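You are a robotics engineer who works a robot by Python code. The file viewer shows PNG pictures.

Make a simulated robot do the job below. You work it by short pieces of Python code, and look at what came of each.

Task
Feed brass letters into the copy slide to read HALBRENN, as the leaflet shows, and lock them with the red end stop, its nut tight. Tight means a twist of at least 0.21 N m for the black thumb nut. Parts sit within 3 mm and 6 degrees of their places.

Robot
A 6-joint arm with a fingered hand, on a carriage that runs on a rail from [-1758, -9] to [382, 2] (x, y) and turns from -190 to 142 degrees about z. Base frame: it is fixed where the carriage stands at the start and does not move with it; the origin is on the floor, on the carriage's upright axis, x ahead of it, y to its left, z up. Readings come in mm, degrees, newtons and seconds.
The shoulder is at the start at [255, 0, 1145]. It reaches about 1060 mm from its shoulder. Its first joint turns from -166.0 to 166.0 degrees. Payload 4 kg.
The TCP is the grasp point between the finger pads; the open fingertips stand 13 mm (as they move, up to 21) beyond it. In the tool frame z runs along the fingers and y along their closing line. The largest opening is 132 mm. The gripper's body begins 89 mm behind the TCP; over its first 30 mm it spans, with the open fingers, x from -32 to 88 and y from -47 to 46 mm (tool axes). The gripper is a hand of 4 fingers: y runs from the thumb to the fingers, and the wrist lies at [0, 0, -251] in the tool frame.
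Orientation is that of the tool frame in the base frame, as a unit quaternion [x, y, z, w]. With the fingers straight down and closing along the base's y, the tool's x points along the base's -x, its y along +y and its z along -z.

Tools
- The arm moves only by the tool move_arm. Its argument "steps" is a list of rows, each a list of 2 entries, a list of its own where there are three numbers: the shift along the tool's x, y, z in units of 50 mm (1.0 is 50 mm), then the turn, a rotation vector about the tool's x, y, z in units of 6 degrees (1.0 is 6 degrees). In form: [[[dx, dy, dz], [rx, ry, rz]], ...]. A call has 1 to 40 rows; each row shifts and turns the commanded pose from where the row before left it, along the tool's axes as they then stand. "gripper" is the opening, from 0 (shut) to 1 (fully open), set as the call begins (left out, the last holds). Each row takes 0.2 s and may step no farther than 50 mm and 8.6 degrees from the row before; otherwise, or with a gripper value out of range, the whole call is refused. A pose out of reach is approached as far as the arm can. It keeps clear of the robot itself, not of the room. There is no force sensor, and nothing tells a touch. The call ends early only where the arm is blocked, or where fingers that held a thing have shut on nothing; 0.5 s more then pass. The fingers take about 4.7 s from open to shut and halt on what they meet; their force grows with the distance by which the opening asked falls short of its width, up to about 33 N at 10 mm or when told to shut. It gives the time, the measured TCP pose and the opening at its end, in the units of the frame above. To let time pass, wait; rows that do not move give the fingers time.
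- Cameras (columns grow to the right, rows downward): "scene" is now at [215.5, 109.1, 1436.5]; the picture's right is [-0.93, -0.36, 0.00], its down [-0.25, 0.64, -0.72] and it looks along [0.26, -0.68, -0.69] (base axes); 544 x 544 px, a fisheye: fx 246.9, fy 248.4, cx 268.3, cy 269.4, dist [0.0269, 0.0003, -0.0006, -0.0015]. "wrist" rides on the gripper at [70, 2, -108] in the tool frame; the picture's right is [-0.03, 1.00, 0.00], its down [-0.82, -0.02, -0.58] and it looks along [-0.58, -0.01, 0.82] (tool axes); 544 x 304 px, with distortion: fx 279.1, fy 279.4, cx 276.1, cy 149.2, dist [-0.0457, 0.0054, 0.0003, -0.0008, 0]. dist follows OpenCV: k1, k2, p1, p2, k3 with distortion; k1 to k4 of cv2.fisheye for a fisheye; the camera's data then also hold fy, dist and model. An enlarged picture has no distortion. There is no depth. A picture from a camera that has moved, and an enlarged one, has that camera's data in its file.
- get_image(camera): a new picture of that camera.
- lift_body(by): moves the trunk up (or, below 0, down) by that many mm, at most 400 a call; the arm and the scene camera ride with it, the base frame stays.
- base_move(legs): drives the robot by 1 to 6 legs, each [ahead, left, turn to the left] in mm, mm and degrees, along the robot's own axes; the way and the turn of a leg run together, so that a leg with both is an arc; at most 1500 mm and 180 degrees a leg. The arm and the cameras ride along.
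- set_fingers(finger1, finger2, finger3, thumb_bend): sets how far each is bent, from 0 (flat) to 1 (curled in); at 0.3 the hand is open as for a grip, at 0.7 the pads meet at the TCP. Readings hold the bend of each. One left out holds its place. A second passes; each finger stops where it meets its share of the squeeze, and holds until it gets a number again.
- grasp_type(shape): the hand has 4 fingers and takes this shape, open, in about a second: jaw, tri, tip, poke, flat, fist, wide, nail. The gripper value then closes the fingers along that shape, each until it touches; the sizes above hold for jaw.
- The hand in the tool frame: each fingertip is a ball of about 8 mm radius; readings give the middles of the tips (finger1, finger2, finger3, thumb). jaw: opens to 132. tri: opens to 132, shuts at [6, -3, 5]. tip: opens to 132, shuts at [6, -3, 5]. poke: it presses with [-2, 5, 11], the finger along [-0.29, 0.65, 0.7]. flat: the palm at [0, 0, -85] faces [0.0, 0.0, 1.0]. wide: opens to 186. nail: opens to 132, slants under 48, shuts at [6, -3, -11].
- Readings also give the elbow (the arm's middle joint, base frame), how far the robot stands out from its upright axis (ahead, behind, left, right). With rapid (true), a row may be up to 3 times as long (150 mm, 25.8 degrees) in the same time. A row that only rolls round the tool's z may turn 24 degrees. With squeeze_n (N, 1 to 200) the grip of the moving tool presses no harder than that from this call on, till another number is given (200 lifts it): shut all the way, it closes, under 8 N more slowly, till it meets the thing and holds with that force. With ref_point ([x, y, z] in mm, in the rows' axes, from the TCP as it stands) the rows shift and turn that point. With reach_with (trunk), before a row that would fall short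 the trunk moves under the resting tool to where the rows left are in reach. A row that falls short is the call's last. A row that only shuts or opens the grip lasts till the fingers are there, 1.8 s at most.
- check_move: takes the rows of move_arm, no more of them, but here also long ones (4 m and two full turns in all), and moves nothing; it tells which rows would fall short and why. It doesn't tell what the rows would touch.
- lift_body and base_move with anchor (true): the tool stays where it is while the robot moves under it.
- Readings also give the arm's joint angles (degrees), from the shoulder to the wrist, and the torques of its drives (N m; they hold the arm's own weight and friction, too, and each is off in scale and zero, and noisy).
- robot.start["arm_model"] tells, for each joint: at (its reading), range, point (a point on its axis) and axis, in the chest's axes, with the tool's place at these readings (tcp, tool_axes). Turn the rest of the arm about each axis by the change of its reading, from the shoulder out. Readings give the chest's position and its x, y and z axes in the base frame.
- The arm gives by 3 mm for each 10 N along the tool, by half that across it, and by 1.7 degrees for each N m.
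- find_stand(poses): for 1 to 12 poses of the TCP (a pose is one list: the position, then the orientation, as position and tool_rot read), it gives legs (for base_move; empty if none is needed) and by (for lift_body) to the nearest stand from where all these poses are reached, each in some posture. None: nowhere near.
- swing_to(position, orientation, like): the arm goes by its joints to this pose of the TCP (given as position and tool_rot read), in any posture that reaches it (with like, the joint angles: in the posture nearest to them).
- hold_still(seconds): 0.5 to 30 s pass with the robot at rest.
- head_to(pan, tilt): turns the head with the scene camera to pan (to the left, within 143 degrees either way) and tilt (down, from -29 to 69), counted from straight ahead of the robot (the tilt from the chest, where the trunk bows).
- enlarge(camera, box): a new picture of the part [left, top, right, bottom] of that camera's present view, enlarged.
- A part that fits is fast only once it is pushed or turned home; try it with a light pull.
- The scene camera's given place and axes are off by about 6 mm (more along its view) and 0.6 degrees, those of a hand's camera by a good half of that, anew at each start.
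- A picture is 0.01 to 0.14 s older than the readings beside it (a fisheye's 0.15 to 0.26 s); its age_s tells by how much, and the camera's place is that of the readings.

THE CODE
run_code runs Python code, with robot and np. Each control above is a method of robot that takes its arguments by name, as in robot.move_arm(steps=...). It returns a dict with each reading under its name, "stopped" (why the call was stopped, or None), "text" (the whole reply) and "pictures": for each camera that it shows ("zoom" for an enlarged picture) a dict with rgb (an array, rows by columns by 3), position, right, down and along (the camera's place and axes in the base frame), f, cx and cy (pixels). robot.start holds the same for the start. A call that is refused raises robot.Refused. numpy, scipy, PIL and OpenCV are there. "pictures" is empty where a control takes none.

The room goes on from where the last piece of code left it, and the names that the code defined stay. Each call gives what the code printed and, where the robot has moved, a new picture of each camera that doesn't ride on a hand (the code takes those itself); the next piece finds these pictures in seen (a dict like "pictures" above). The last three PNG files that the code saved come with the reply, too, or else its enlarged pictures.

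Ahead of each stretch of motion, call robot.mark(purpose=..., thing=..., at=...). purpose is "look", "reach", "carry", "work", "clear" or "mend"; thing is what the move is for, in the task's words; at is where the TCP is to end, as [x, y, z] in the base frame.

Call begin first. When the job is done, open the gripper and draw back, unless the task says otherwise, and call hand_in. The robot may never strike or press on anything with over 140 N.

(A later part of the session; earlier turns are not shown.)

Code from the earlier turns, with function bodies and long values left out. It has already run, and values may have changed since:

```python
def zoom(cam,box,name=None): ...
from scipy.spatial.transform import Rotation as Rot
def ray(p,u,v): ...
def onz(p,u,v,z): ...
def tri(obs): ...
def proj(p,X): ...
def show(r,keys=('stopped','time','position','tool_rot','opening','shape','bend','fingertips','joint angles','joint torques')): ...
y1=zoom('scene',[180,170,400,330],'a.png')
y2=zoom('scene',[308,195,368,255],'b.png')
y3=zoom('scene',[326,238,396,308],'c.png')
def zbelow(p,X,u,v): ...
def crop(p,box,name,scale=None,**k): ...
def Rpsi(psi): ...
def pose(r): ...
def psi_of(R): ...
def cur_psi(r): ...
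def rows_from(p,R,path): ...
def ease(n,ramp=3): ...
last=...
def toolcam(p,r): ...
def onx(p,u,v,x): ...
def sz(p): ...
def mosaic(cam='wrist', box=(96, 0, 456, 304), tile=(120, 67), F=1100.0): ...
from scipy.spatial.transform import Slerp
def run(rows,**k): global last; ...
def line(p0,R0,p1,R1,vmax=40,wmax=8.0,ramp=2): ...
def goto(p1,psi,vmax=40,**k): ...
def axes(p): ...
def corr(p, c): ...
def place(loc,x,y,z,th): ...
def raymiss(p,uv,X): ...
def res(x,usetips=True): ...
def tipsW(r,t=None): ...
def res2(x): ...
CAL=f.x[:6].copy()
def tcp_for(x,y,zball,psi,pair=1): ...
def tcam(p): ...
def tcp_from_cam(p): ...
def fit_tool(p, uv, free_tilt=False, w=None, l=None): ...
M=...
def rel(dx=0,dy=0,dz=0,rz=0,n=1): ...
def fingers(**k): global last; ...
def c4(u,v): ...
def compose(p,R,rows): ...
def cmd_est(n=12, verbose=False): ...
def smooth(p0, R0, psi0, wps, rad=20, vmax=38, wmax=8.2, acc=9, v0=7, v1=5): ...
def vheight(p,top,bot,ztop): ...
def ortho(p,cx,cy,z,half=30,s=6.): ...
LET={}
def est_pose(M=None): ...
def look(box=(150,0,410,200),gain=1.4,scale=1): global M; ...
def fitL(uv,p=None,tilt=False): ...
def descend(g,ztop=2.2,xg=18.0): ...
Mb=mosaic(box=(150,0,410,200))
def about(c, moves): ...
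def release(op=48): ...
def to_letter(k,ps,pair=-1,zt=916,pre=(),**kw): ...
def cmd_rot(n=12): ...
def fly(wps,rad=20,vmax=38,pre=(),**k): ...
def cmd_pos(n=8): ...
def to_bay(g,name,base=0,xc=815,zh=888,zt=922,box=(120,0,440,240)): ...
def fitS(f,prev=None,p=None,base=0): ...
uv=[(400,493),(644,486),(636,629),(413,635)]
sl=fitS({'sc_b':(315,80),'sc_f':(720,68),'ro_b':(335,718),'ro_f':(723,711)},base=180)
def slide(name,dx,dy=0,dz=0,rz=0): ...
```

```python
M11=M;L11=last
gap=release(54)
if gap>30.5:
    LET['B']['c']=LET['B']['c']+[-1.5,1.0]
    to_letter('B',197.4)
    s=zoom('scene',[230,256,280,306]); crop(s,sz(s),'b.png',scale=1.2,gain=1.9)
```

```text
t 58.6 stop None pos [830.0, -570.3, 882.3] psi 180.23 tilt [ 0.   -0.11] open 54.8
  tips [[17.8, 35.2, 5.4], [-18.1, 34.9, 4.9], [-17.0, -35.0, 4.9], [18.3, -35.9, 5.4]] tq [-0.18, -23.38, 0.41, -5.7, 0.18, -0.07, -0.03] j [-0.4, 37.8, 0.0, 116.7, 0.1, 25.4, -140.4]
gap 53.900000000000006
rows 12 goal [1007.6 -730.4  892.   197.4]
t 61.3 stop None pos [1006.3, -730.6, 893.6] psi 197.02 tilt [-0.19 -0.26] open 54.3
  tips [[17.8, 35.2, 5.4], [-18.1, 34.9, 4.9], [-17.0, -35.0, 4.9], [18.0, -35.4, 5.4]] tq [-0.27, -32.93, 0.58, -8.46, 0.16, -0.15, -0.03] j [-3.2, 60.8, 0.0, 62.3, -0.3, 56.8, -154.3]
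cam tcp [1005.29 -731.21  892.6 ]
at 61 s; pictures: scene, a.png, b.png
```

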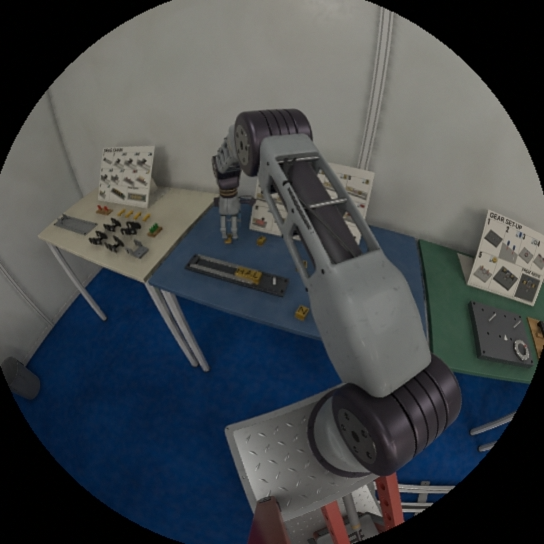

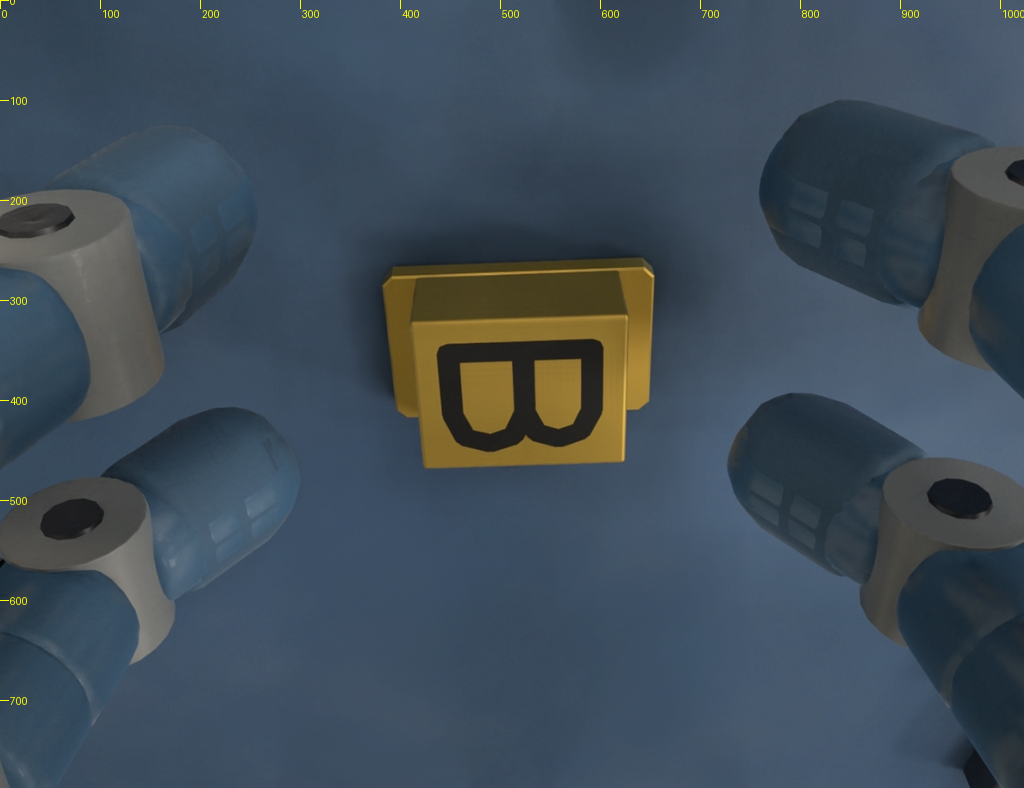

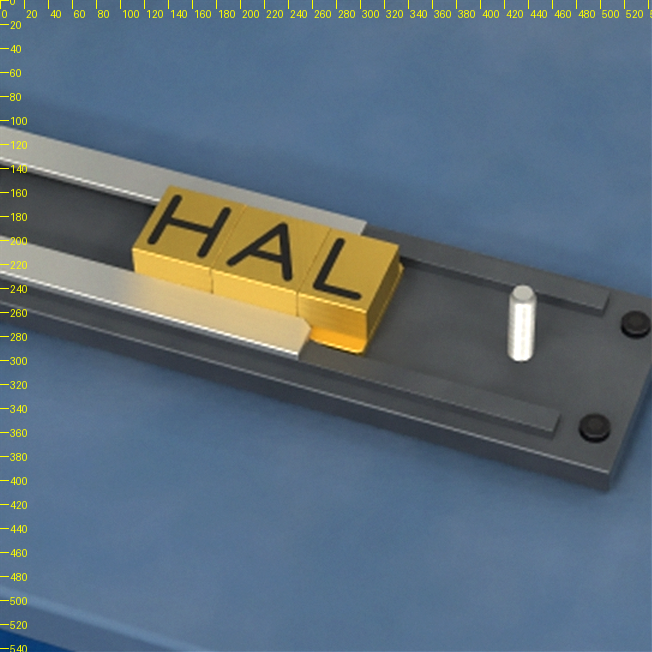

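```python
def letter_world(uv,zt=868.6):
    p,R=est_pose(M); T=tcam(M); W=dict(T); W['position']=p+R.apply(T['position'])
    for k in('right','down','along'): W[k]=R.apply(T[k])
    Q=np.array([onz(W,*a,zt) for a in uv])[:,:2]
    fx=(Q[0]+Q[1]-Q[2]-Q[3])/2; fy=(Q[1]+Q[2]-Q[0]-Q[3])/2
    v=fx/np.linalg.norm(fx)+np.array([-fy[1],fy[0]])/np.linalg.norm(fy)
    th=np.degrees(np.arctan2(v[1],v[0])); th+=360*round((cur_psi(last)-th)/360)
    print('centre',Q.mean(0),'th %.2f w %.2f l %.2f'%(th,np.linalg.norm(fx),np.linalg.norm(fy))); return Q.mean(0),th
def down_to(t,ps,prof=((0.7,0.2),(1,0.55),(1,0.85),(1,1)),**k):
    p,R=cmd_pos(),cmd_rot(); sl_=Slerp([0,1],Rot.concatenate([R,Rpsi(ps)])); d=np.array(t)-p
    assert np.linalg.norm(d[:2])<9,d
    print('delta',d)
    return run(rows_from(p,R,[(p+d*[a,a,b],sl_(a)) for a,b in prof]),**k)
def pick(uv,z=871.3):
    fitL(uv); c,th=letter_world(uv)
    t=tcp_for(*c,z-5,th,-1); down_to(t,th)
    look(box=(150,70,410,240))
    e=pose(last)[1].inv().apply(t-est_pose(M)[0]);print('err tool',e)
    if abs(e[0])<2 and abs(e[1])<1.8 and abs(e[2])<1.1:
        fingers(finger2=0.66,finger3=0.66); look(box=(150,70,410,240))
pick([(411,322),(628,315),(625,461),(424,468)])
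```

```text
x,y,z,yaw,w,tilts [-19.1    1.04  23.78  -0.8   24.29  -0.    -0.  ] rms 0.074
centre [1024.07 -724.26] th 197.99 w 24.37 l 29.24
delta [ -0.46   0.32 -20.63]
t 62.6 stop None pos [1006.2, -729.3, 870.5] psi 197.61 tilt [-0.1  -0.13] open 54.3
  tips [[17.8, 35.2, 5.4], [-18.1, 34.9, 4.9], [-17.0, -35.0, 4.9], [18.0, -35.4, 5.4]] tq [-0.44, -32.61, 0.23, -8.46, 0.13, -0.16, -0.11] j [-3.2, 62.6, 0.0, 62.2, -0.3, 55.2, -154.8]
cam tcp [1004.86 -729.11  871.28]
err tool [-1.17 -1.02 -0.41]
t 63.9 stop None pos [1006.2, -729.2, 870.4] open 55.2 bend [0.54, 0.62, 0.61, 0.53] 
  tips [[17.8, 35.2, 5.4], [-17.7, 19.6, 7.2], [-17.6, -22.0, 7.1], [18.0, -35.4, 5.4]] tq [0.08, -33.12, 0.37, -9.07, 0.08, -0.21, -0.01]
cam tcp [1004.77 -728.9   871.18]
at 64 s; pictures: scene, a.png
```

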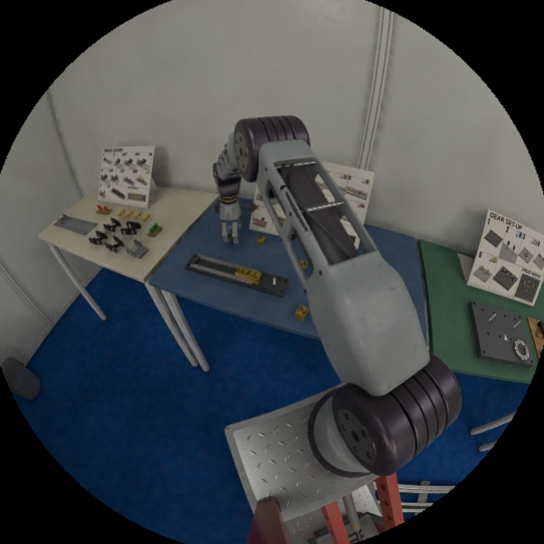

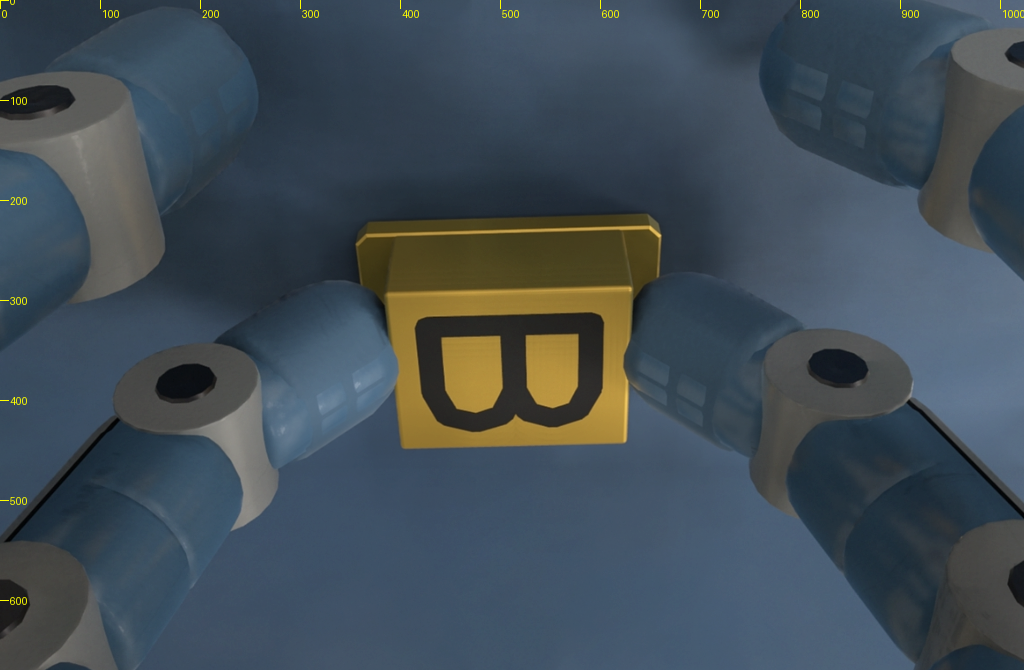

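```python
uv=[(386,293),(633,286),(626,443),(401,449)]
g=fitL(uv);fitL(uv,tilt=True)
to_bay(g,'B',0,xc=816.5,box=(120,0,440,240))
```

```text
x,y,z,yaw,w,tilts [-19.09  -0.69   2.41  -0.24  24.51   0.    -0.  ] rms 0.057
x,y,z,yaw,w,tilts [-19.04  -0.68   2.42  -0.09  23.67   0.42  -2.74] rms 0.002
rows 31 goal [ 835.6 -571.2  888.     0.2]
t 70.6 stop None pos [837.1, -570.2, 890.3] psi 0.46 tilt [0.11 0.12] open 55.2
  tips [[17.8, 35.2, 5.4], [-17.7, 19.6, 7.2], [-17.6, -22.0, 7.1], [18.0, -35.4, 5.4]] tq [-0.04, -23.3, 0.42, -5.81, 0.22, -0.14, -0.03] j [-1.1, 37.2, 0.0, 115.8, 0.0, 27.0, 40.2]
cam tcp [ 836.37 -570.2   888.55]
at 71 s; pictures: scene, a.png
```

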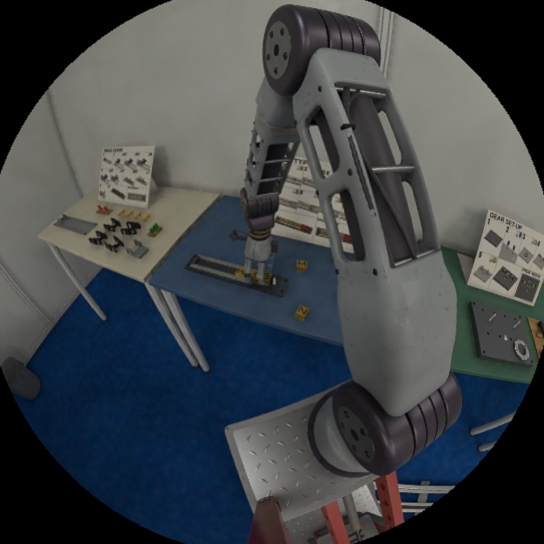

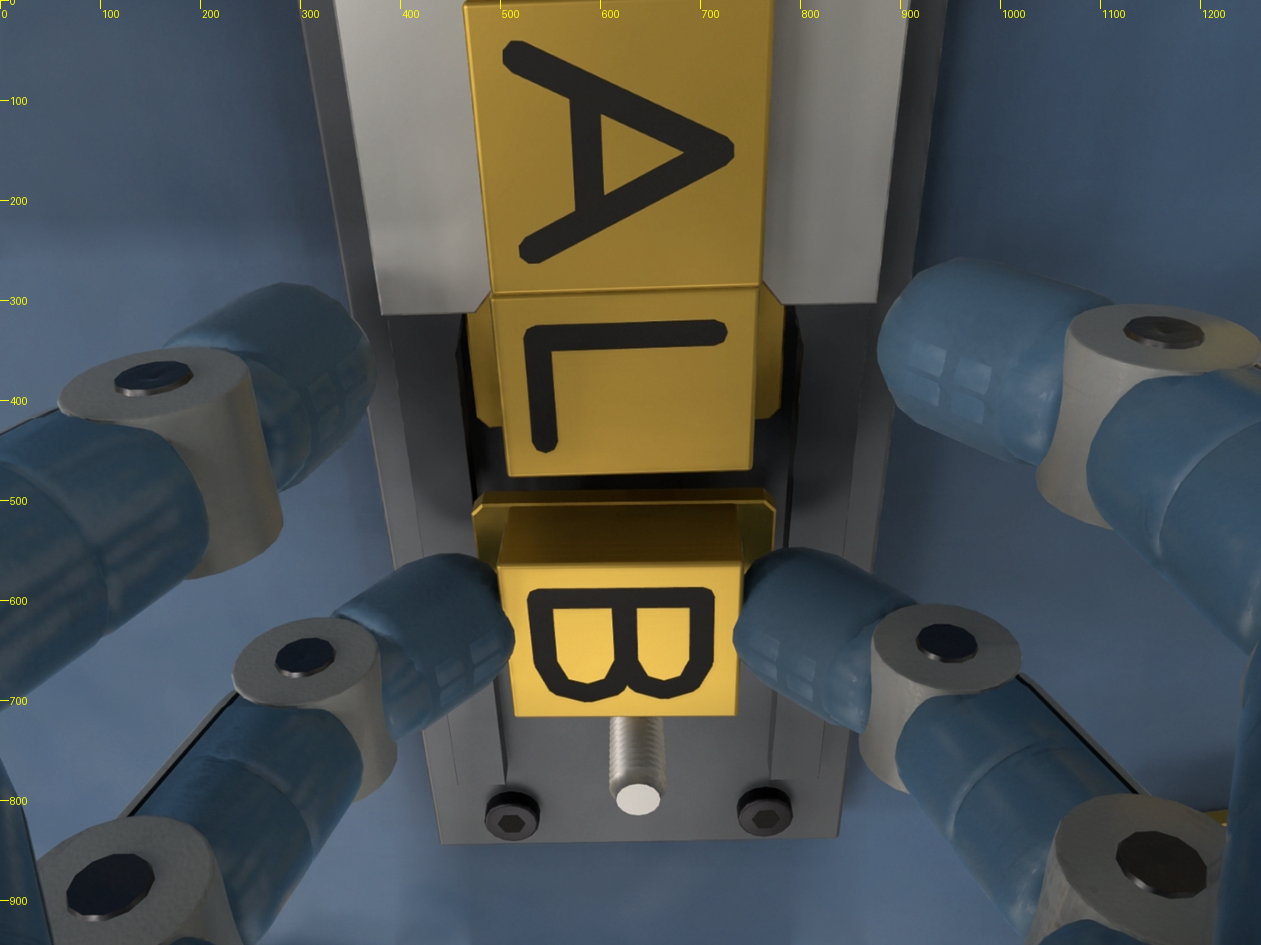

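```python
def setdown(uv,f,prev=None,press=0.9,fwd=1.5):
    global g,sl
    g=fitL(uv);fitL(uv,tilt=True); sl=fitS(f,prev)
    p,R=est_pose(M)
    ya=sl[1]+(g[0]-sl[0])*np.tan(np.radians(sl[3])); dyaw=sl[3]-g[3]
    c=p+R.apply([g[0]+fwd,ya,0]); ps=cur_psi(last)-dyaw
    t=c-Rpsi(ps).apply([g[0],g[1],0]); t[2]=878.3+g[2]-press
    print('dy',ya-g[1],'dyaw',dyaw,'drop by picture',sl[2]-15.9-g[2],'by world',p[2]-t[2]-press,'target',t,ps)
    down_to(t,ps,prof=((0.9,0.4),(1,0.8),(1,1)))
    look(box=(150,0,410,240))
M12=M;L12=last
setdown([(498,567),(744,563),(737,715),(515,717)],{'ro_f':(382,315),'ro_b':(877,302),'sc_f':(512,824),'sc_b':(765,819),'pl_f':(441,844),'pl_b':(839,837)},prev=[(508,477),(753,469)],press=0.5)
```

```text
x,y,z,yaw,w,tilts [-19.48  -1.45   3.61   0.19  23.83  -0.     0.  ] rms 0.088
x,y,z,yaw,w,tilts [-19.47  -1.48   3.58  -0.25  24.05  -1.18   0.7 ] rms 0.013
slide mouth x,y,floor z,yaw,prev x,y [ 17.49   0.07  27.46  -0.08 -17.1   -0.21] rms 0.142
  mouth world [ 854.26 -570.1   861.99]
dy 1.5754151434740113 dyaw -0.27615995240929075 drop by picture 7.948645224435445 by world 7.515576656888129 target [ 838.25 -571.66  881.41] 0.7344091578568803
delta [ 2.79  0.06 -6.61]
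t 71.7 stop None pos [839.1, -569.9, 882.5] psi 0.46 tilt [0.11 0.12] open 55.2
  tips [[17.8, 35.2, 5.4], [-17.7, 19.6, 7.2], [-17.6, -22.0, 7.1], [18.0, -35.4, 5.4]] tq [-0.34, -24.01, 0.26, -5.39, 0.12, 0.08, -0.08] j [-1.4, 38.2, 0.0, 115.5, 0.0, 26.4, 40.4]
cam tcp [ 839.55 -571.17  882.53]
at 72 s; pictures: scene, a.png
```

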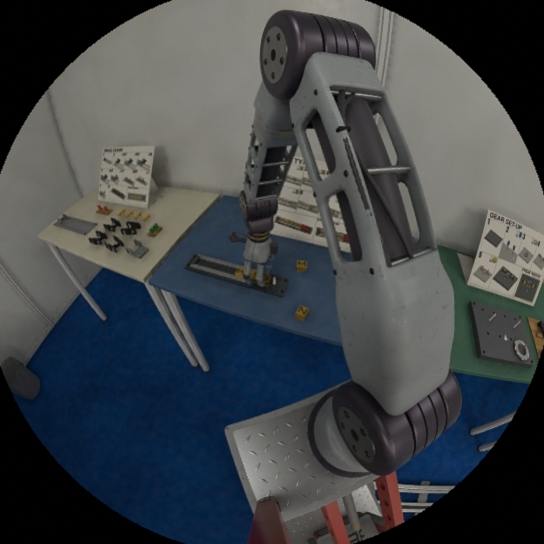

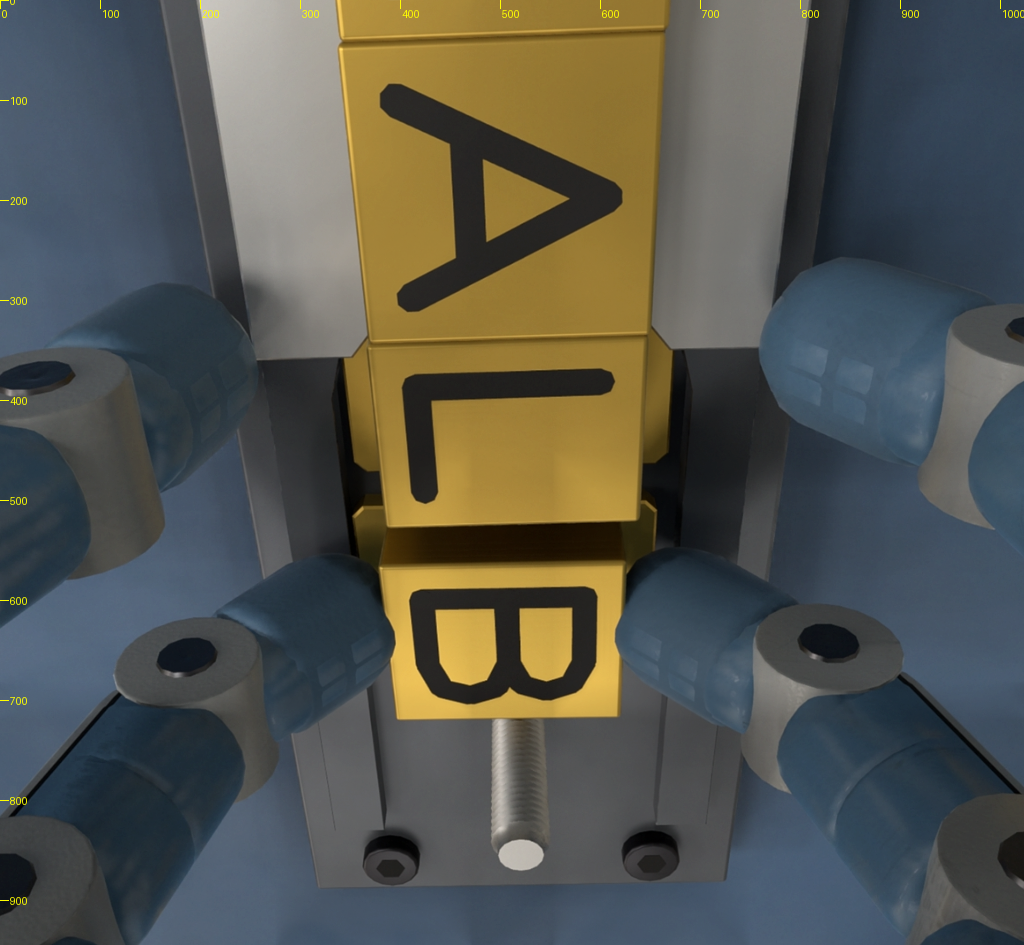

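```python
M13=M;L13=last
uv=[(379,567),(626,562),(619,717),(397,719)]
g=fitL(uv);fitL(uv,tilt=True)
fitL([(370,342),(647,334),(639,520),(387,527)])
sl=fitS({'ro_f':(256,360),'ri_f':(350,357),'ri_b':(669,349),'sc_f':(391,868),'sc_b':(651,864),'pl_f':(317,887),'pl_b':(727,881)},prev=[(387,527),(639,520)])
```

```text
x,y,z,yaw,w,tilts [-19.39  -1.45   3.33   0.05  24.19  -0.     0.  ] rms 0.096
x,y,z,yaw,w,tilts [-19.4   -1.49   3.3   -0.37  24.61  -1.16   1.26] rms 0.03
x,y,z,yaw,w,tilts [ 9.08 -0.22  4.36 -0.21 22.72  0.   -0.  ] rms 0.062
slide mouth x,y,floor z,yaw,prev x,y [ 15.08  -0.08  19.93  -0.1  -17.16  -0.13] rms 0.144
  mouth world [ 854.42 -570.29  862.6 ]
at 72 s; pictures: none, as the robot has not moved
```

```python
slide('B',30.5,1.3,1.1,0)
look(box=(150,0,410,240))
```

```text
t 73.2 stop None pos [867.9, -572.4, 881.5] psi 0.34 tilt [-0.23  0.11] open 55.2
  tips [[17.8, 35.2, 5.4], [-17.7, 19.6, 7.2], [-17.6, -22.0, 7.1], [18.0, -35.4, 5.4]] tq [-1.4, -23.98, 0.13, -7.41, 0.48, -0.75, -0.13] j [-3.7, 40.0, 0.0, 111.6, -0.2, 28.7, 43.0]
cam tcp [ 868.05 -571.8   880.85]
at 73 s; pictures: scene, a.png
```

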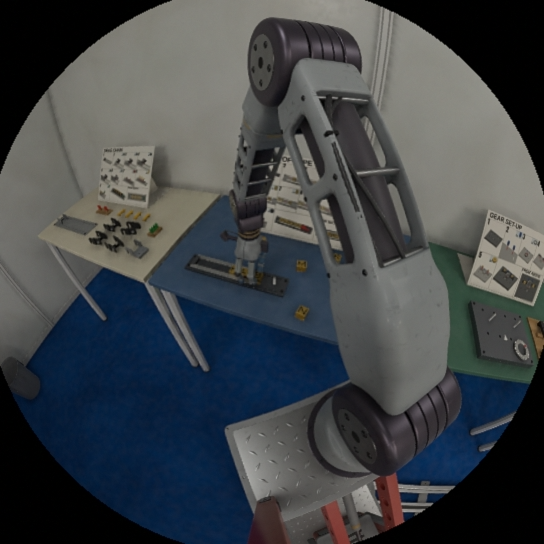

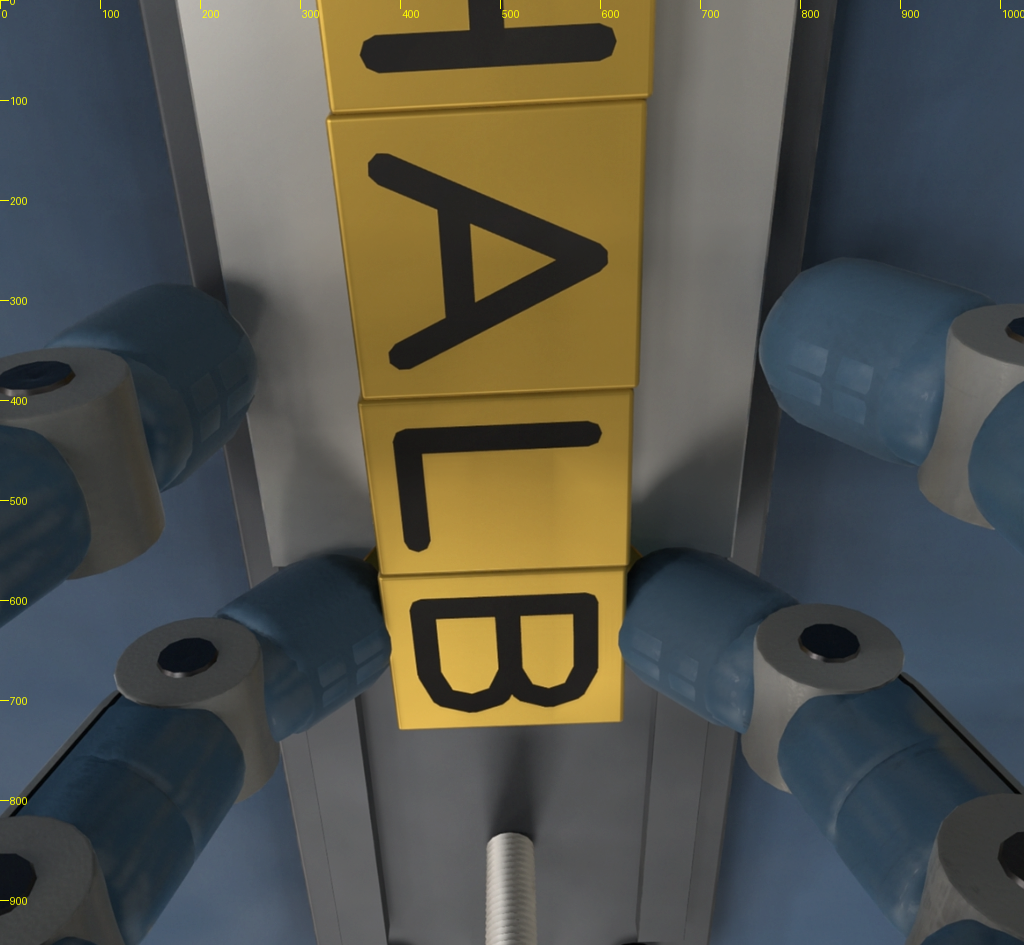

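```python
crop(y3,[0,60,300,260],'a.png',scale=4,gain=1.6)
```

```text
at 73 s; pictures: a.png
```

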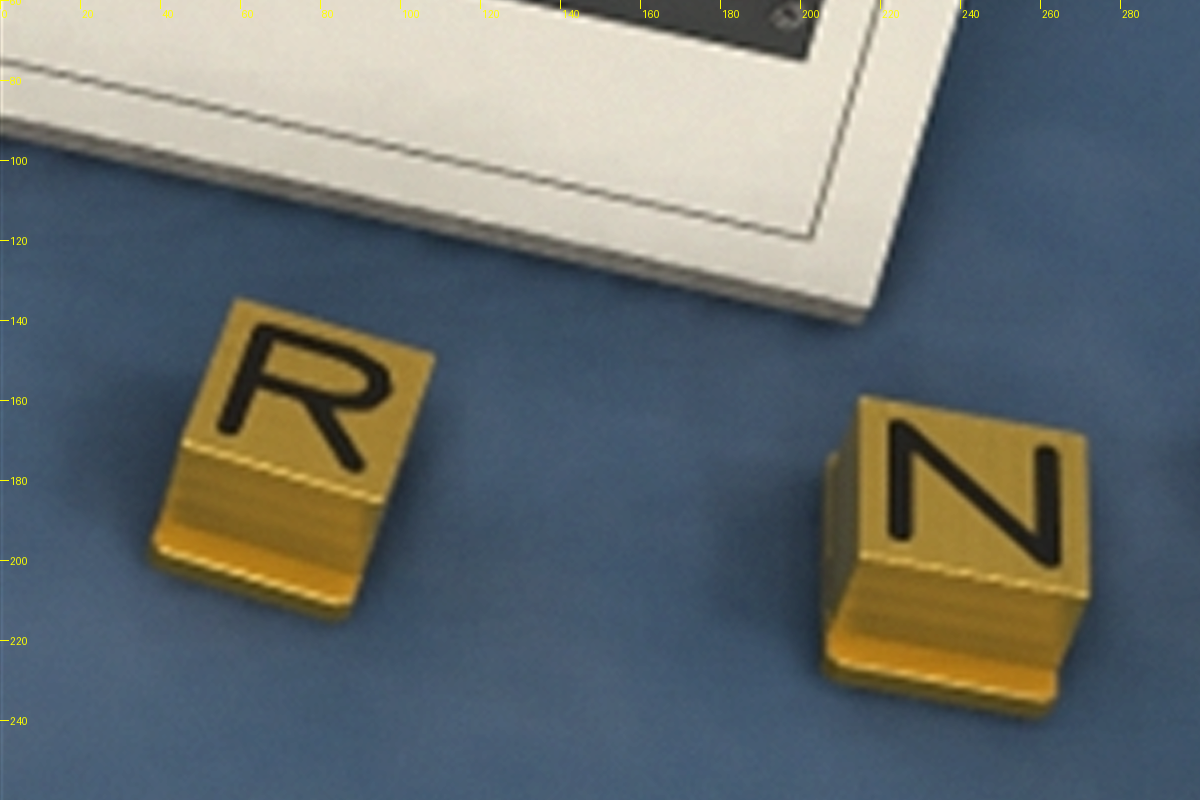

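```python
print(onz(y3,863/4,60+325/4,853.2),onz(y3,0,60+137/4,853.2),onz(y3,872/4,60+308/4,857),onz(y3,0,60+119/4,857))
Cb=corr(Mb,CAL);print(onz(Cb,1024,560,857),onz(Cb,660,785,857))
# lean from the right edge (x constant)
e0=onz(y3,872/4,60+308/4,857)
print(onx(y1,468,90,e0[0]),onx(y2,509,95,e0[0]),onx(y3,260,0,e0[0]))
```

```text
[ 557.9  -806.34  853.2 ] [ 671.1 -806.3  853.2] [ 557.66 -805.48  857.  ] [ 671.59 -805.36  857.  ]
[ 849.7 -803.9  857. ] [ 790.18 -803.57  857.  ]
[ 557.66 -936.28 1119.05] [ 557.66 -980.91  966.29] [ 557.66 -831.22  927.45]
at 73 s; pictures: none, as the robot has not moved
```

```python
gap=release(52)
if gap>30.5:
    LET['R']['c']=LET['R']['c']+[-0.5,1.0]
    to_letter('R',-5.6)
    s=zoom('scene',[225,250,285,310]); crop(s,sz(s),'b.png',scale=1.2,gain=1.9)
```

```text
t 74.7 stop None pos [867.9, -571.7, 879.3] psi 0.34 tilt [-0.23  0.11] open 48.3
  tips [[17.9, 36.1, 5.8], [-18.0, 25.4, 5.8], [-17.7, -28.8, 6.7], [17.9, -36.4, 4.9]] tq [-1.36, -25.13, 0.19, -7.92, 0.64, -0.95, -0.14] j [-3.7, 40.1, 0.0, 111.5, -0.2, 28.7, 43.0]
gap 38.2
rows 14 goal [ 642.2 -751.7  892.    -5.6]
t 78.0 stop None pos [641.5, -753.7, 892.1] psi -5.27 tilt [0.12 0.11] open 52.3
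  tips [[17.3, 34.8, 6.4], [-17.8, 33.8, 4.6], [-18.1, -33.6, 5.2], [17.6, -33.7, 5.5]] tq [-0.55, -26.11, 0.11, -6.44, 0.1, -0.18, -0.05] j [26.6, 43.5, 0.0, 100.8, 0.2, 35.8, 17.9]
cam tcp [ 643.17 -752.75  890.32]
at 78 s; pictures: scene, a.png, b.png
```

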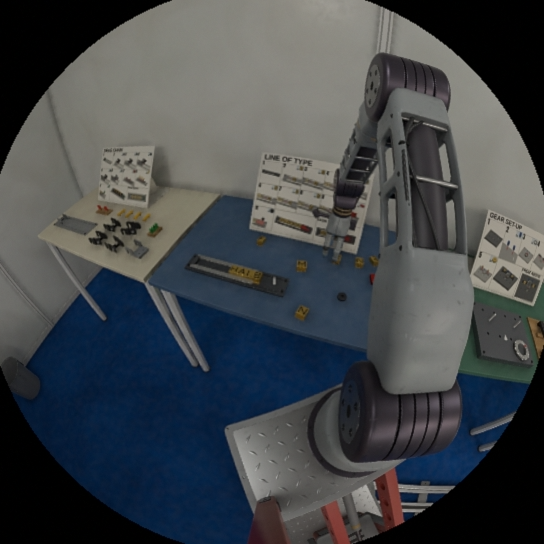

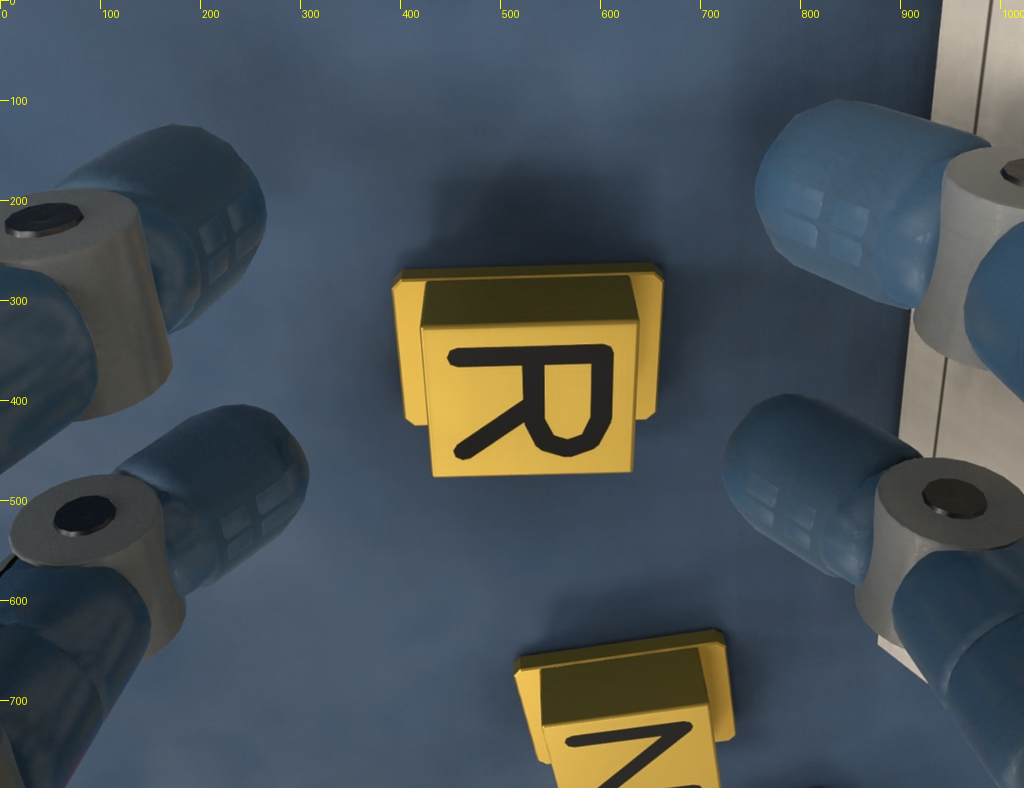

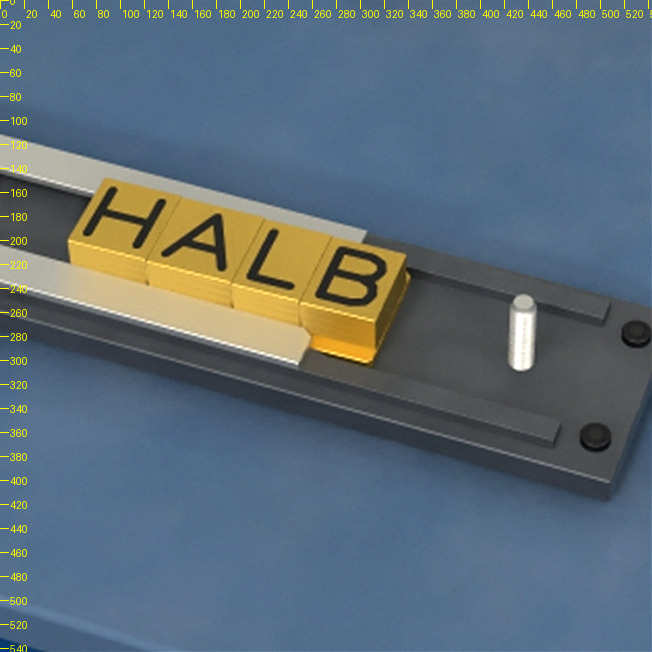

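```python
pick([(420,327),(639,320),(633,472),(433,477)],z=871.6)
```

```text
x,y,z,yaw,w,tilts [-19.88   2.3   22.95  -0.52  25.21  -0.    -0.  ] rms 0.036
centre [ 622.65 -753.67] th -4.68 w 25.10 l 29.01
delta [ -2.36  -2.93 -20.54]
t 79.1 stop None pos [641.8, -756.9, 872.0] psi -4.70 tilt [0.12 0.11] open 52.3
  tips [[17.3, 34.8, 6.4], [-17.8, 33.8, 4.6], [-18.1, -33.6, 5.2], [17.6, -33.7, 5.5]] tq [0.25, -26.98, 0.29, -6.6, 0.21, -0.03, 0.04] j [26.8, 45.7, 0.0, 100.4, 0.2, 34.0, 17.1]
cam tcp [ 641.01 -754.81  871.7 ]
err tool [-0.87 -0.64  0.25]
t 80.4 stop None pos [641.9, -756.8, 872.1] open 54.1 bend [0.54, 0.61, 0.62, 0.54] 
  tips [[17.3, 34.8, 6.4], [-18.4, 22.3, 7.5], [-18.2, -20.1, 7.3], [17.6, -33.7, 5.5]] tq [-0.17, -26.5, 0.43, -6.77, 0.11, -0.21, -0.02]
cam tcp [ 641.1  -754.71  871.81]
at 80 s; pictures: scene, a.png
```

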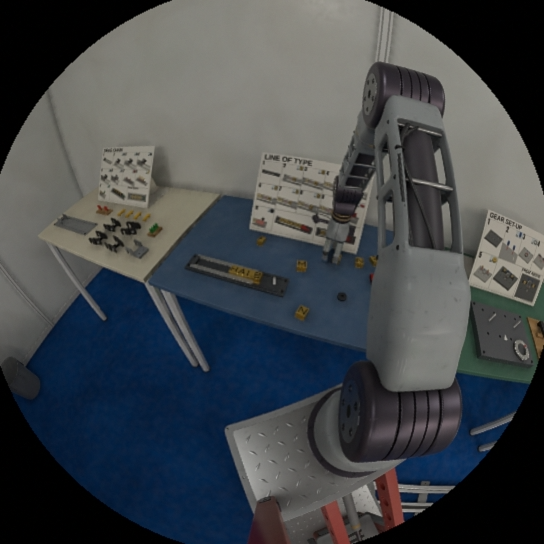

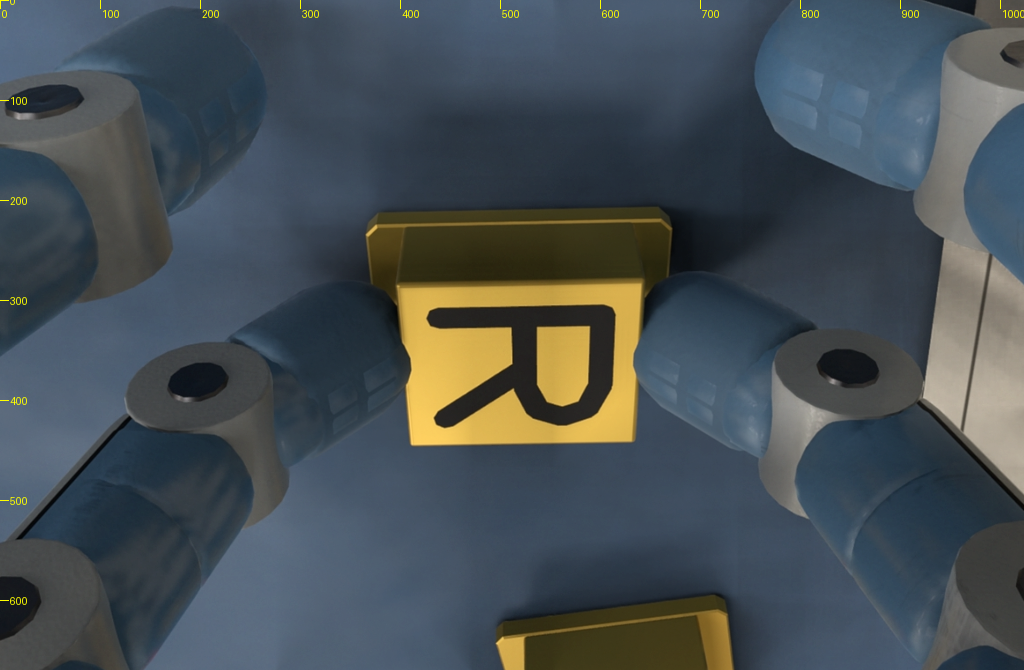

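```python
uv=[(397,285),(644,279),(635,441),(411,445)]
g=fitL(uv)
to_bay(g,'R',0,xc=816.5,zh=887,box=(120,0,440,240))
```

```text
x,y,z,yaw,w,tilts [-18.84   0.59   3.05   0.05  25.2   -0.    -0.  ] rms 0.045
rows 14 goal [ 835.3 -569.8  887.     0.5]
t 83.7 stop None pos [836.2, -569.4, 887.4] psi 0.57 tilt [0. 0.] open 54.1
  tips [[17.3, 34.8, 6.4], [-18.4, 22.3, 7.5], [-18.2, -20.1, 7.3], [17.6, -33.7, 5.5]] tq [-0.01, -24.01, 0.35, -5.88, 0.19, -0.07, -0.02] j [-1.0, 37.3, 0.0, 116.1, 0.0, 26.5, 39.9]
cam tcp [ 834.98 -570.25  886.09]
at 84 s; pictures: scene, a.png
```

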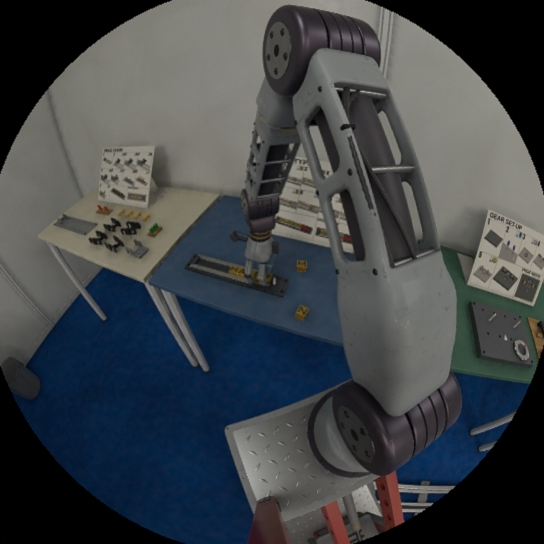

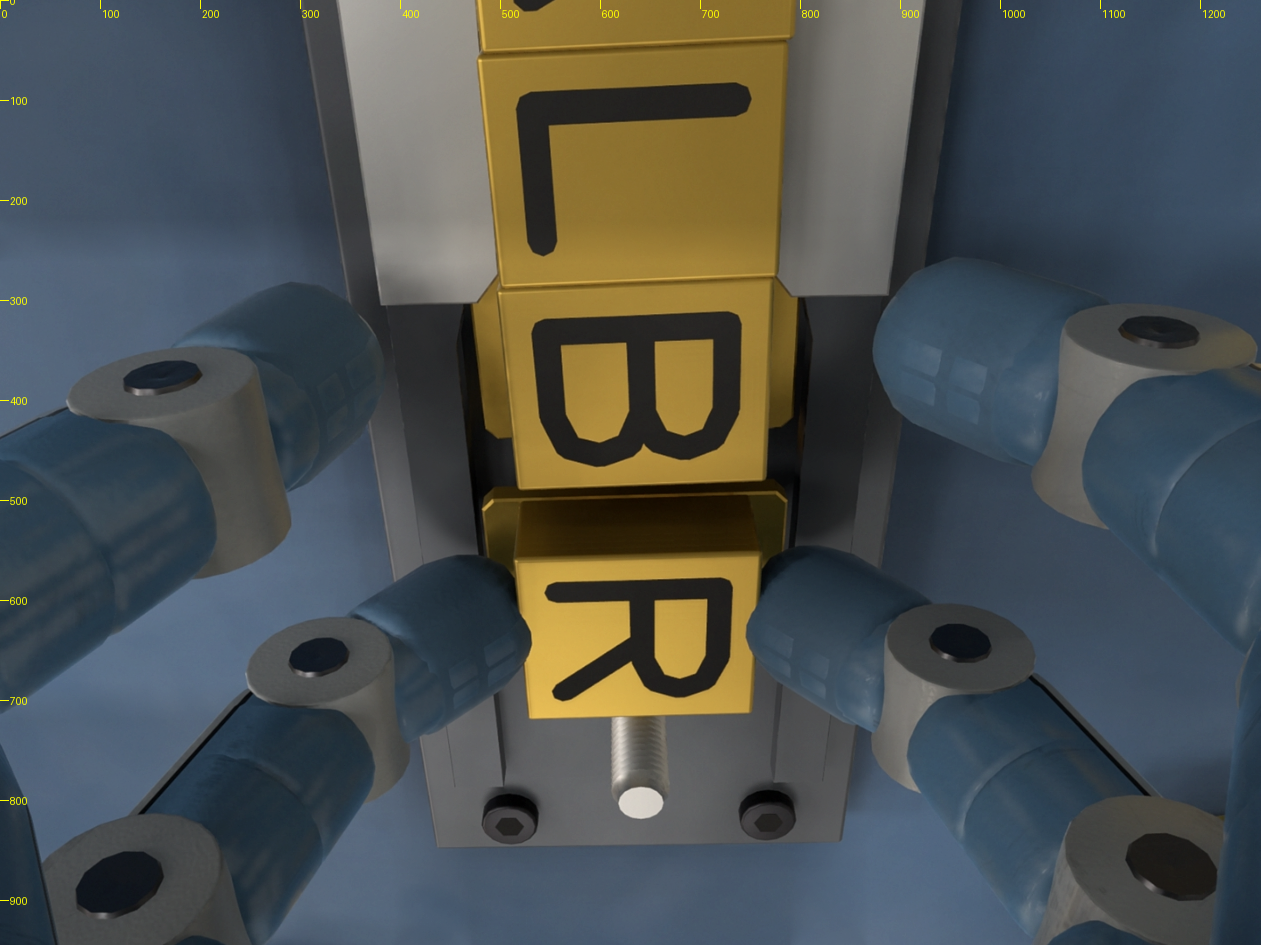

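```python
uv=[(514,560),(760,551),(751,712),(529,719)]
g=fitL(uv);gt=fitL(uv,tilt=True)
sl=fitS({'ro_f':(381,305),'ro_b':(889,295),'sc_f':(509,826),'sc_b':(768,822),'pl_f':(438,847),'pl_b':(842,841)},prev=[(518,490),(767,480)])
print(cmd_pos(),est_pose(M)[0])
```

```text
x,y,z,yaw,w,tilts [-19.05   0.41   3.92  -0.43  25.15   0.    -0.  ] rms 0.079
x,y,z,yaw,w,tilts [-19.02   0.44   3.9   -0.06  24.93   1.05  -0.67] rms 0.024
slide mouth x,y,floor z,yaw,prev x,y [ 19.48   0.74  24.95   0.3  -19.34   0.58] rms 0.176
  mouth world [ 855.09 -570.34  861.81]
[ 834.89 -569.17  886.8 ] [ 835.59 -569.83  886.75]
at 84 s; pictures: scene
```

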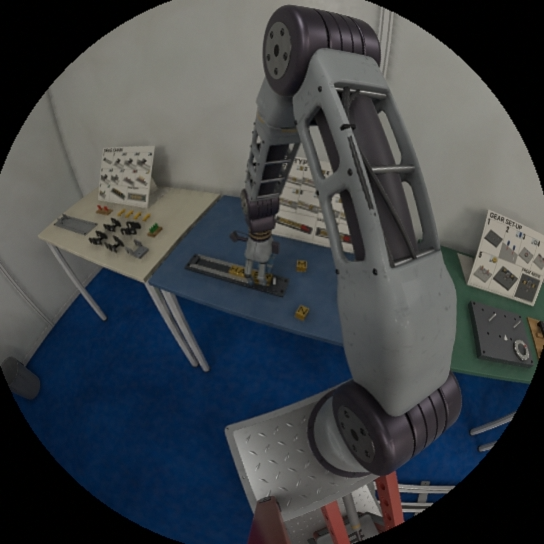

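```python
def feed(name,dx,dy,dz,rz=0):
    p,R=pose(last)
    robot.mark(purpose='work',thing='brass letter '+name,at=[float(x) for x in p+R.apply([dx,dy,dz])])
    mv=[(0.3,dy*0.8,dz*0.5,rz*0.8),(1.0,dy,dz*0.9,rz),(2.5,dy,dz,rz)]
    mv+=[(2.5+(dx-2.5)*s,dy,dz,rz) for s in ease(6,2)]
    return run(about([-19,0,0],mv))
feed('R',32.6,0.4,6.0,0.2)
look(box=(150,0,410,240))
```

```text
t 85.8 stop None pos [865.6, -569.1, 881.2] psi 0.57 tilt [0. 0.] open 54.1
  tips [[17.3, 34.8, 6.4], [-18.4, 22.3, 7.5], [-18.2, -20.1, 7.3], [17.6, -33.7, 5.5]] tq [-0.93, -23.13, 0.61, -6.03, 0.44, -0.41, -0.04] j [-3.8, 39.7, 0.0, 112.3, -0.2, 28.0, 42.9]
cam tcp [ 865.69 -569.16  881.02]
at 86 s; pictures: scene, a.png
```

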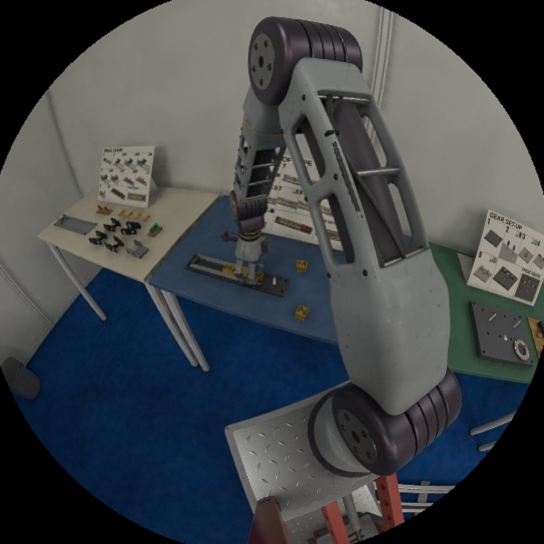

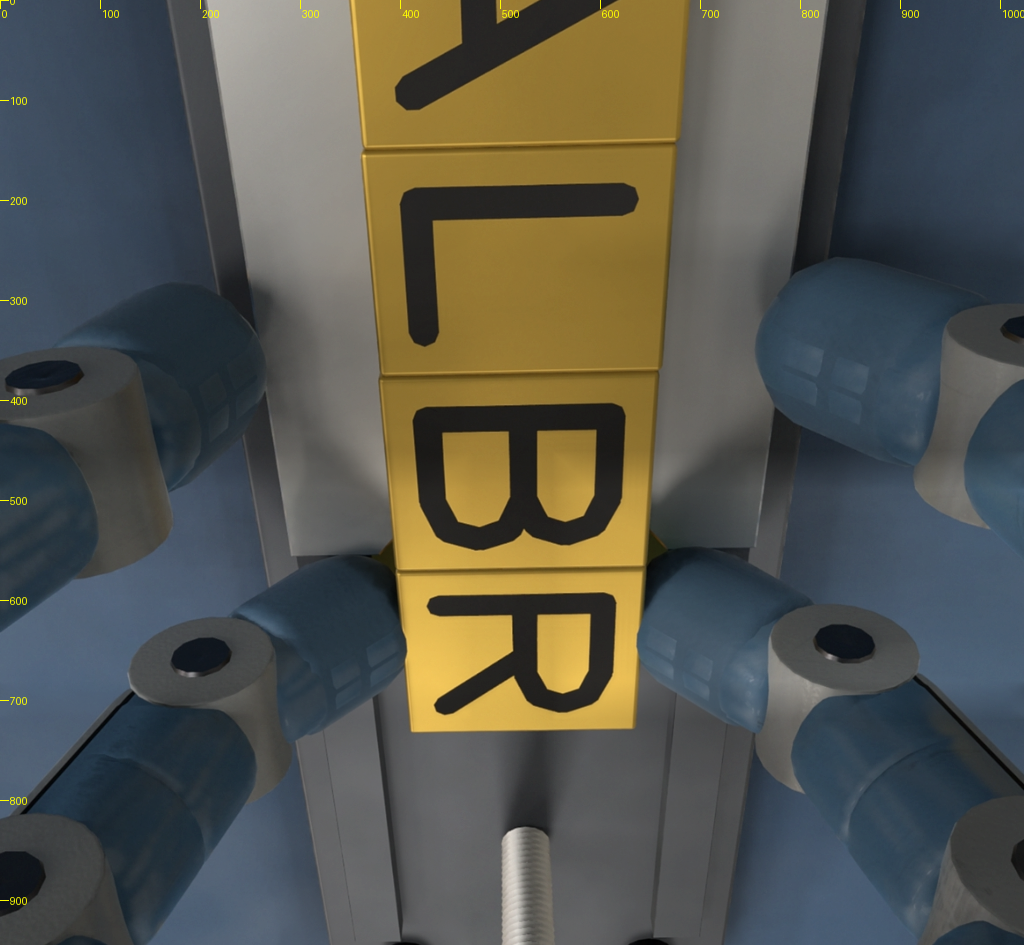

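```python
gap=release(53)
if gap>30.5:
    LET['E']['c']=LET['E']['c']+[-2,-3.0]
    to_letter('E',-147.0,squeeze_n=20)
    s=zoom('scene',[220,248,285,313]); crop(s,sz(s),'b.png',scale=1.2,gain=1.9)
```

```text
t 87.3 stop None pos [864.8, -569.0, 879.4] psi 0.46 tilt [0. 0.] open 56.4
  tips [[17.7, 35.7, 6.5], [-18.3, 35.9, 4.9], [-18.2, -35.2, 5.0], [18.2, -36.2, 5.3]] tq [-0.29, -24.07, 0.56, -5.97, 0.16, -0.04, -0.1] j [-3.7, 39.8, 0.0, 112.3, 0.0, 27.8, 42.7]
gap 55.099999999999994
rows 24 goal [ 473.6 -801.6  892.  -147. ]
t 92.6 stop None pos [470.6, -800.5, 892.6] psi -146.86 tilt [-0.25  0.04] open 53.6
  tips [[17.4, 35.1, 5.6], [-18.2, 34.9, 4.2], [-18.2, -35.2, 5.0], [18.5, -34.6, 4.0]] tq [-0.64, -27.69, 0.16, -6.9, 0.09, -0.2, -0.07] j [43.5, 46.6, 0.0, 93.3, -0.3, 40.1, 143.1]
cam tcp [ 470.04 -802.18  893.4 ]
at 93 s; pictures: scene, a.png, b.png
```

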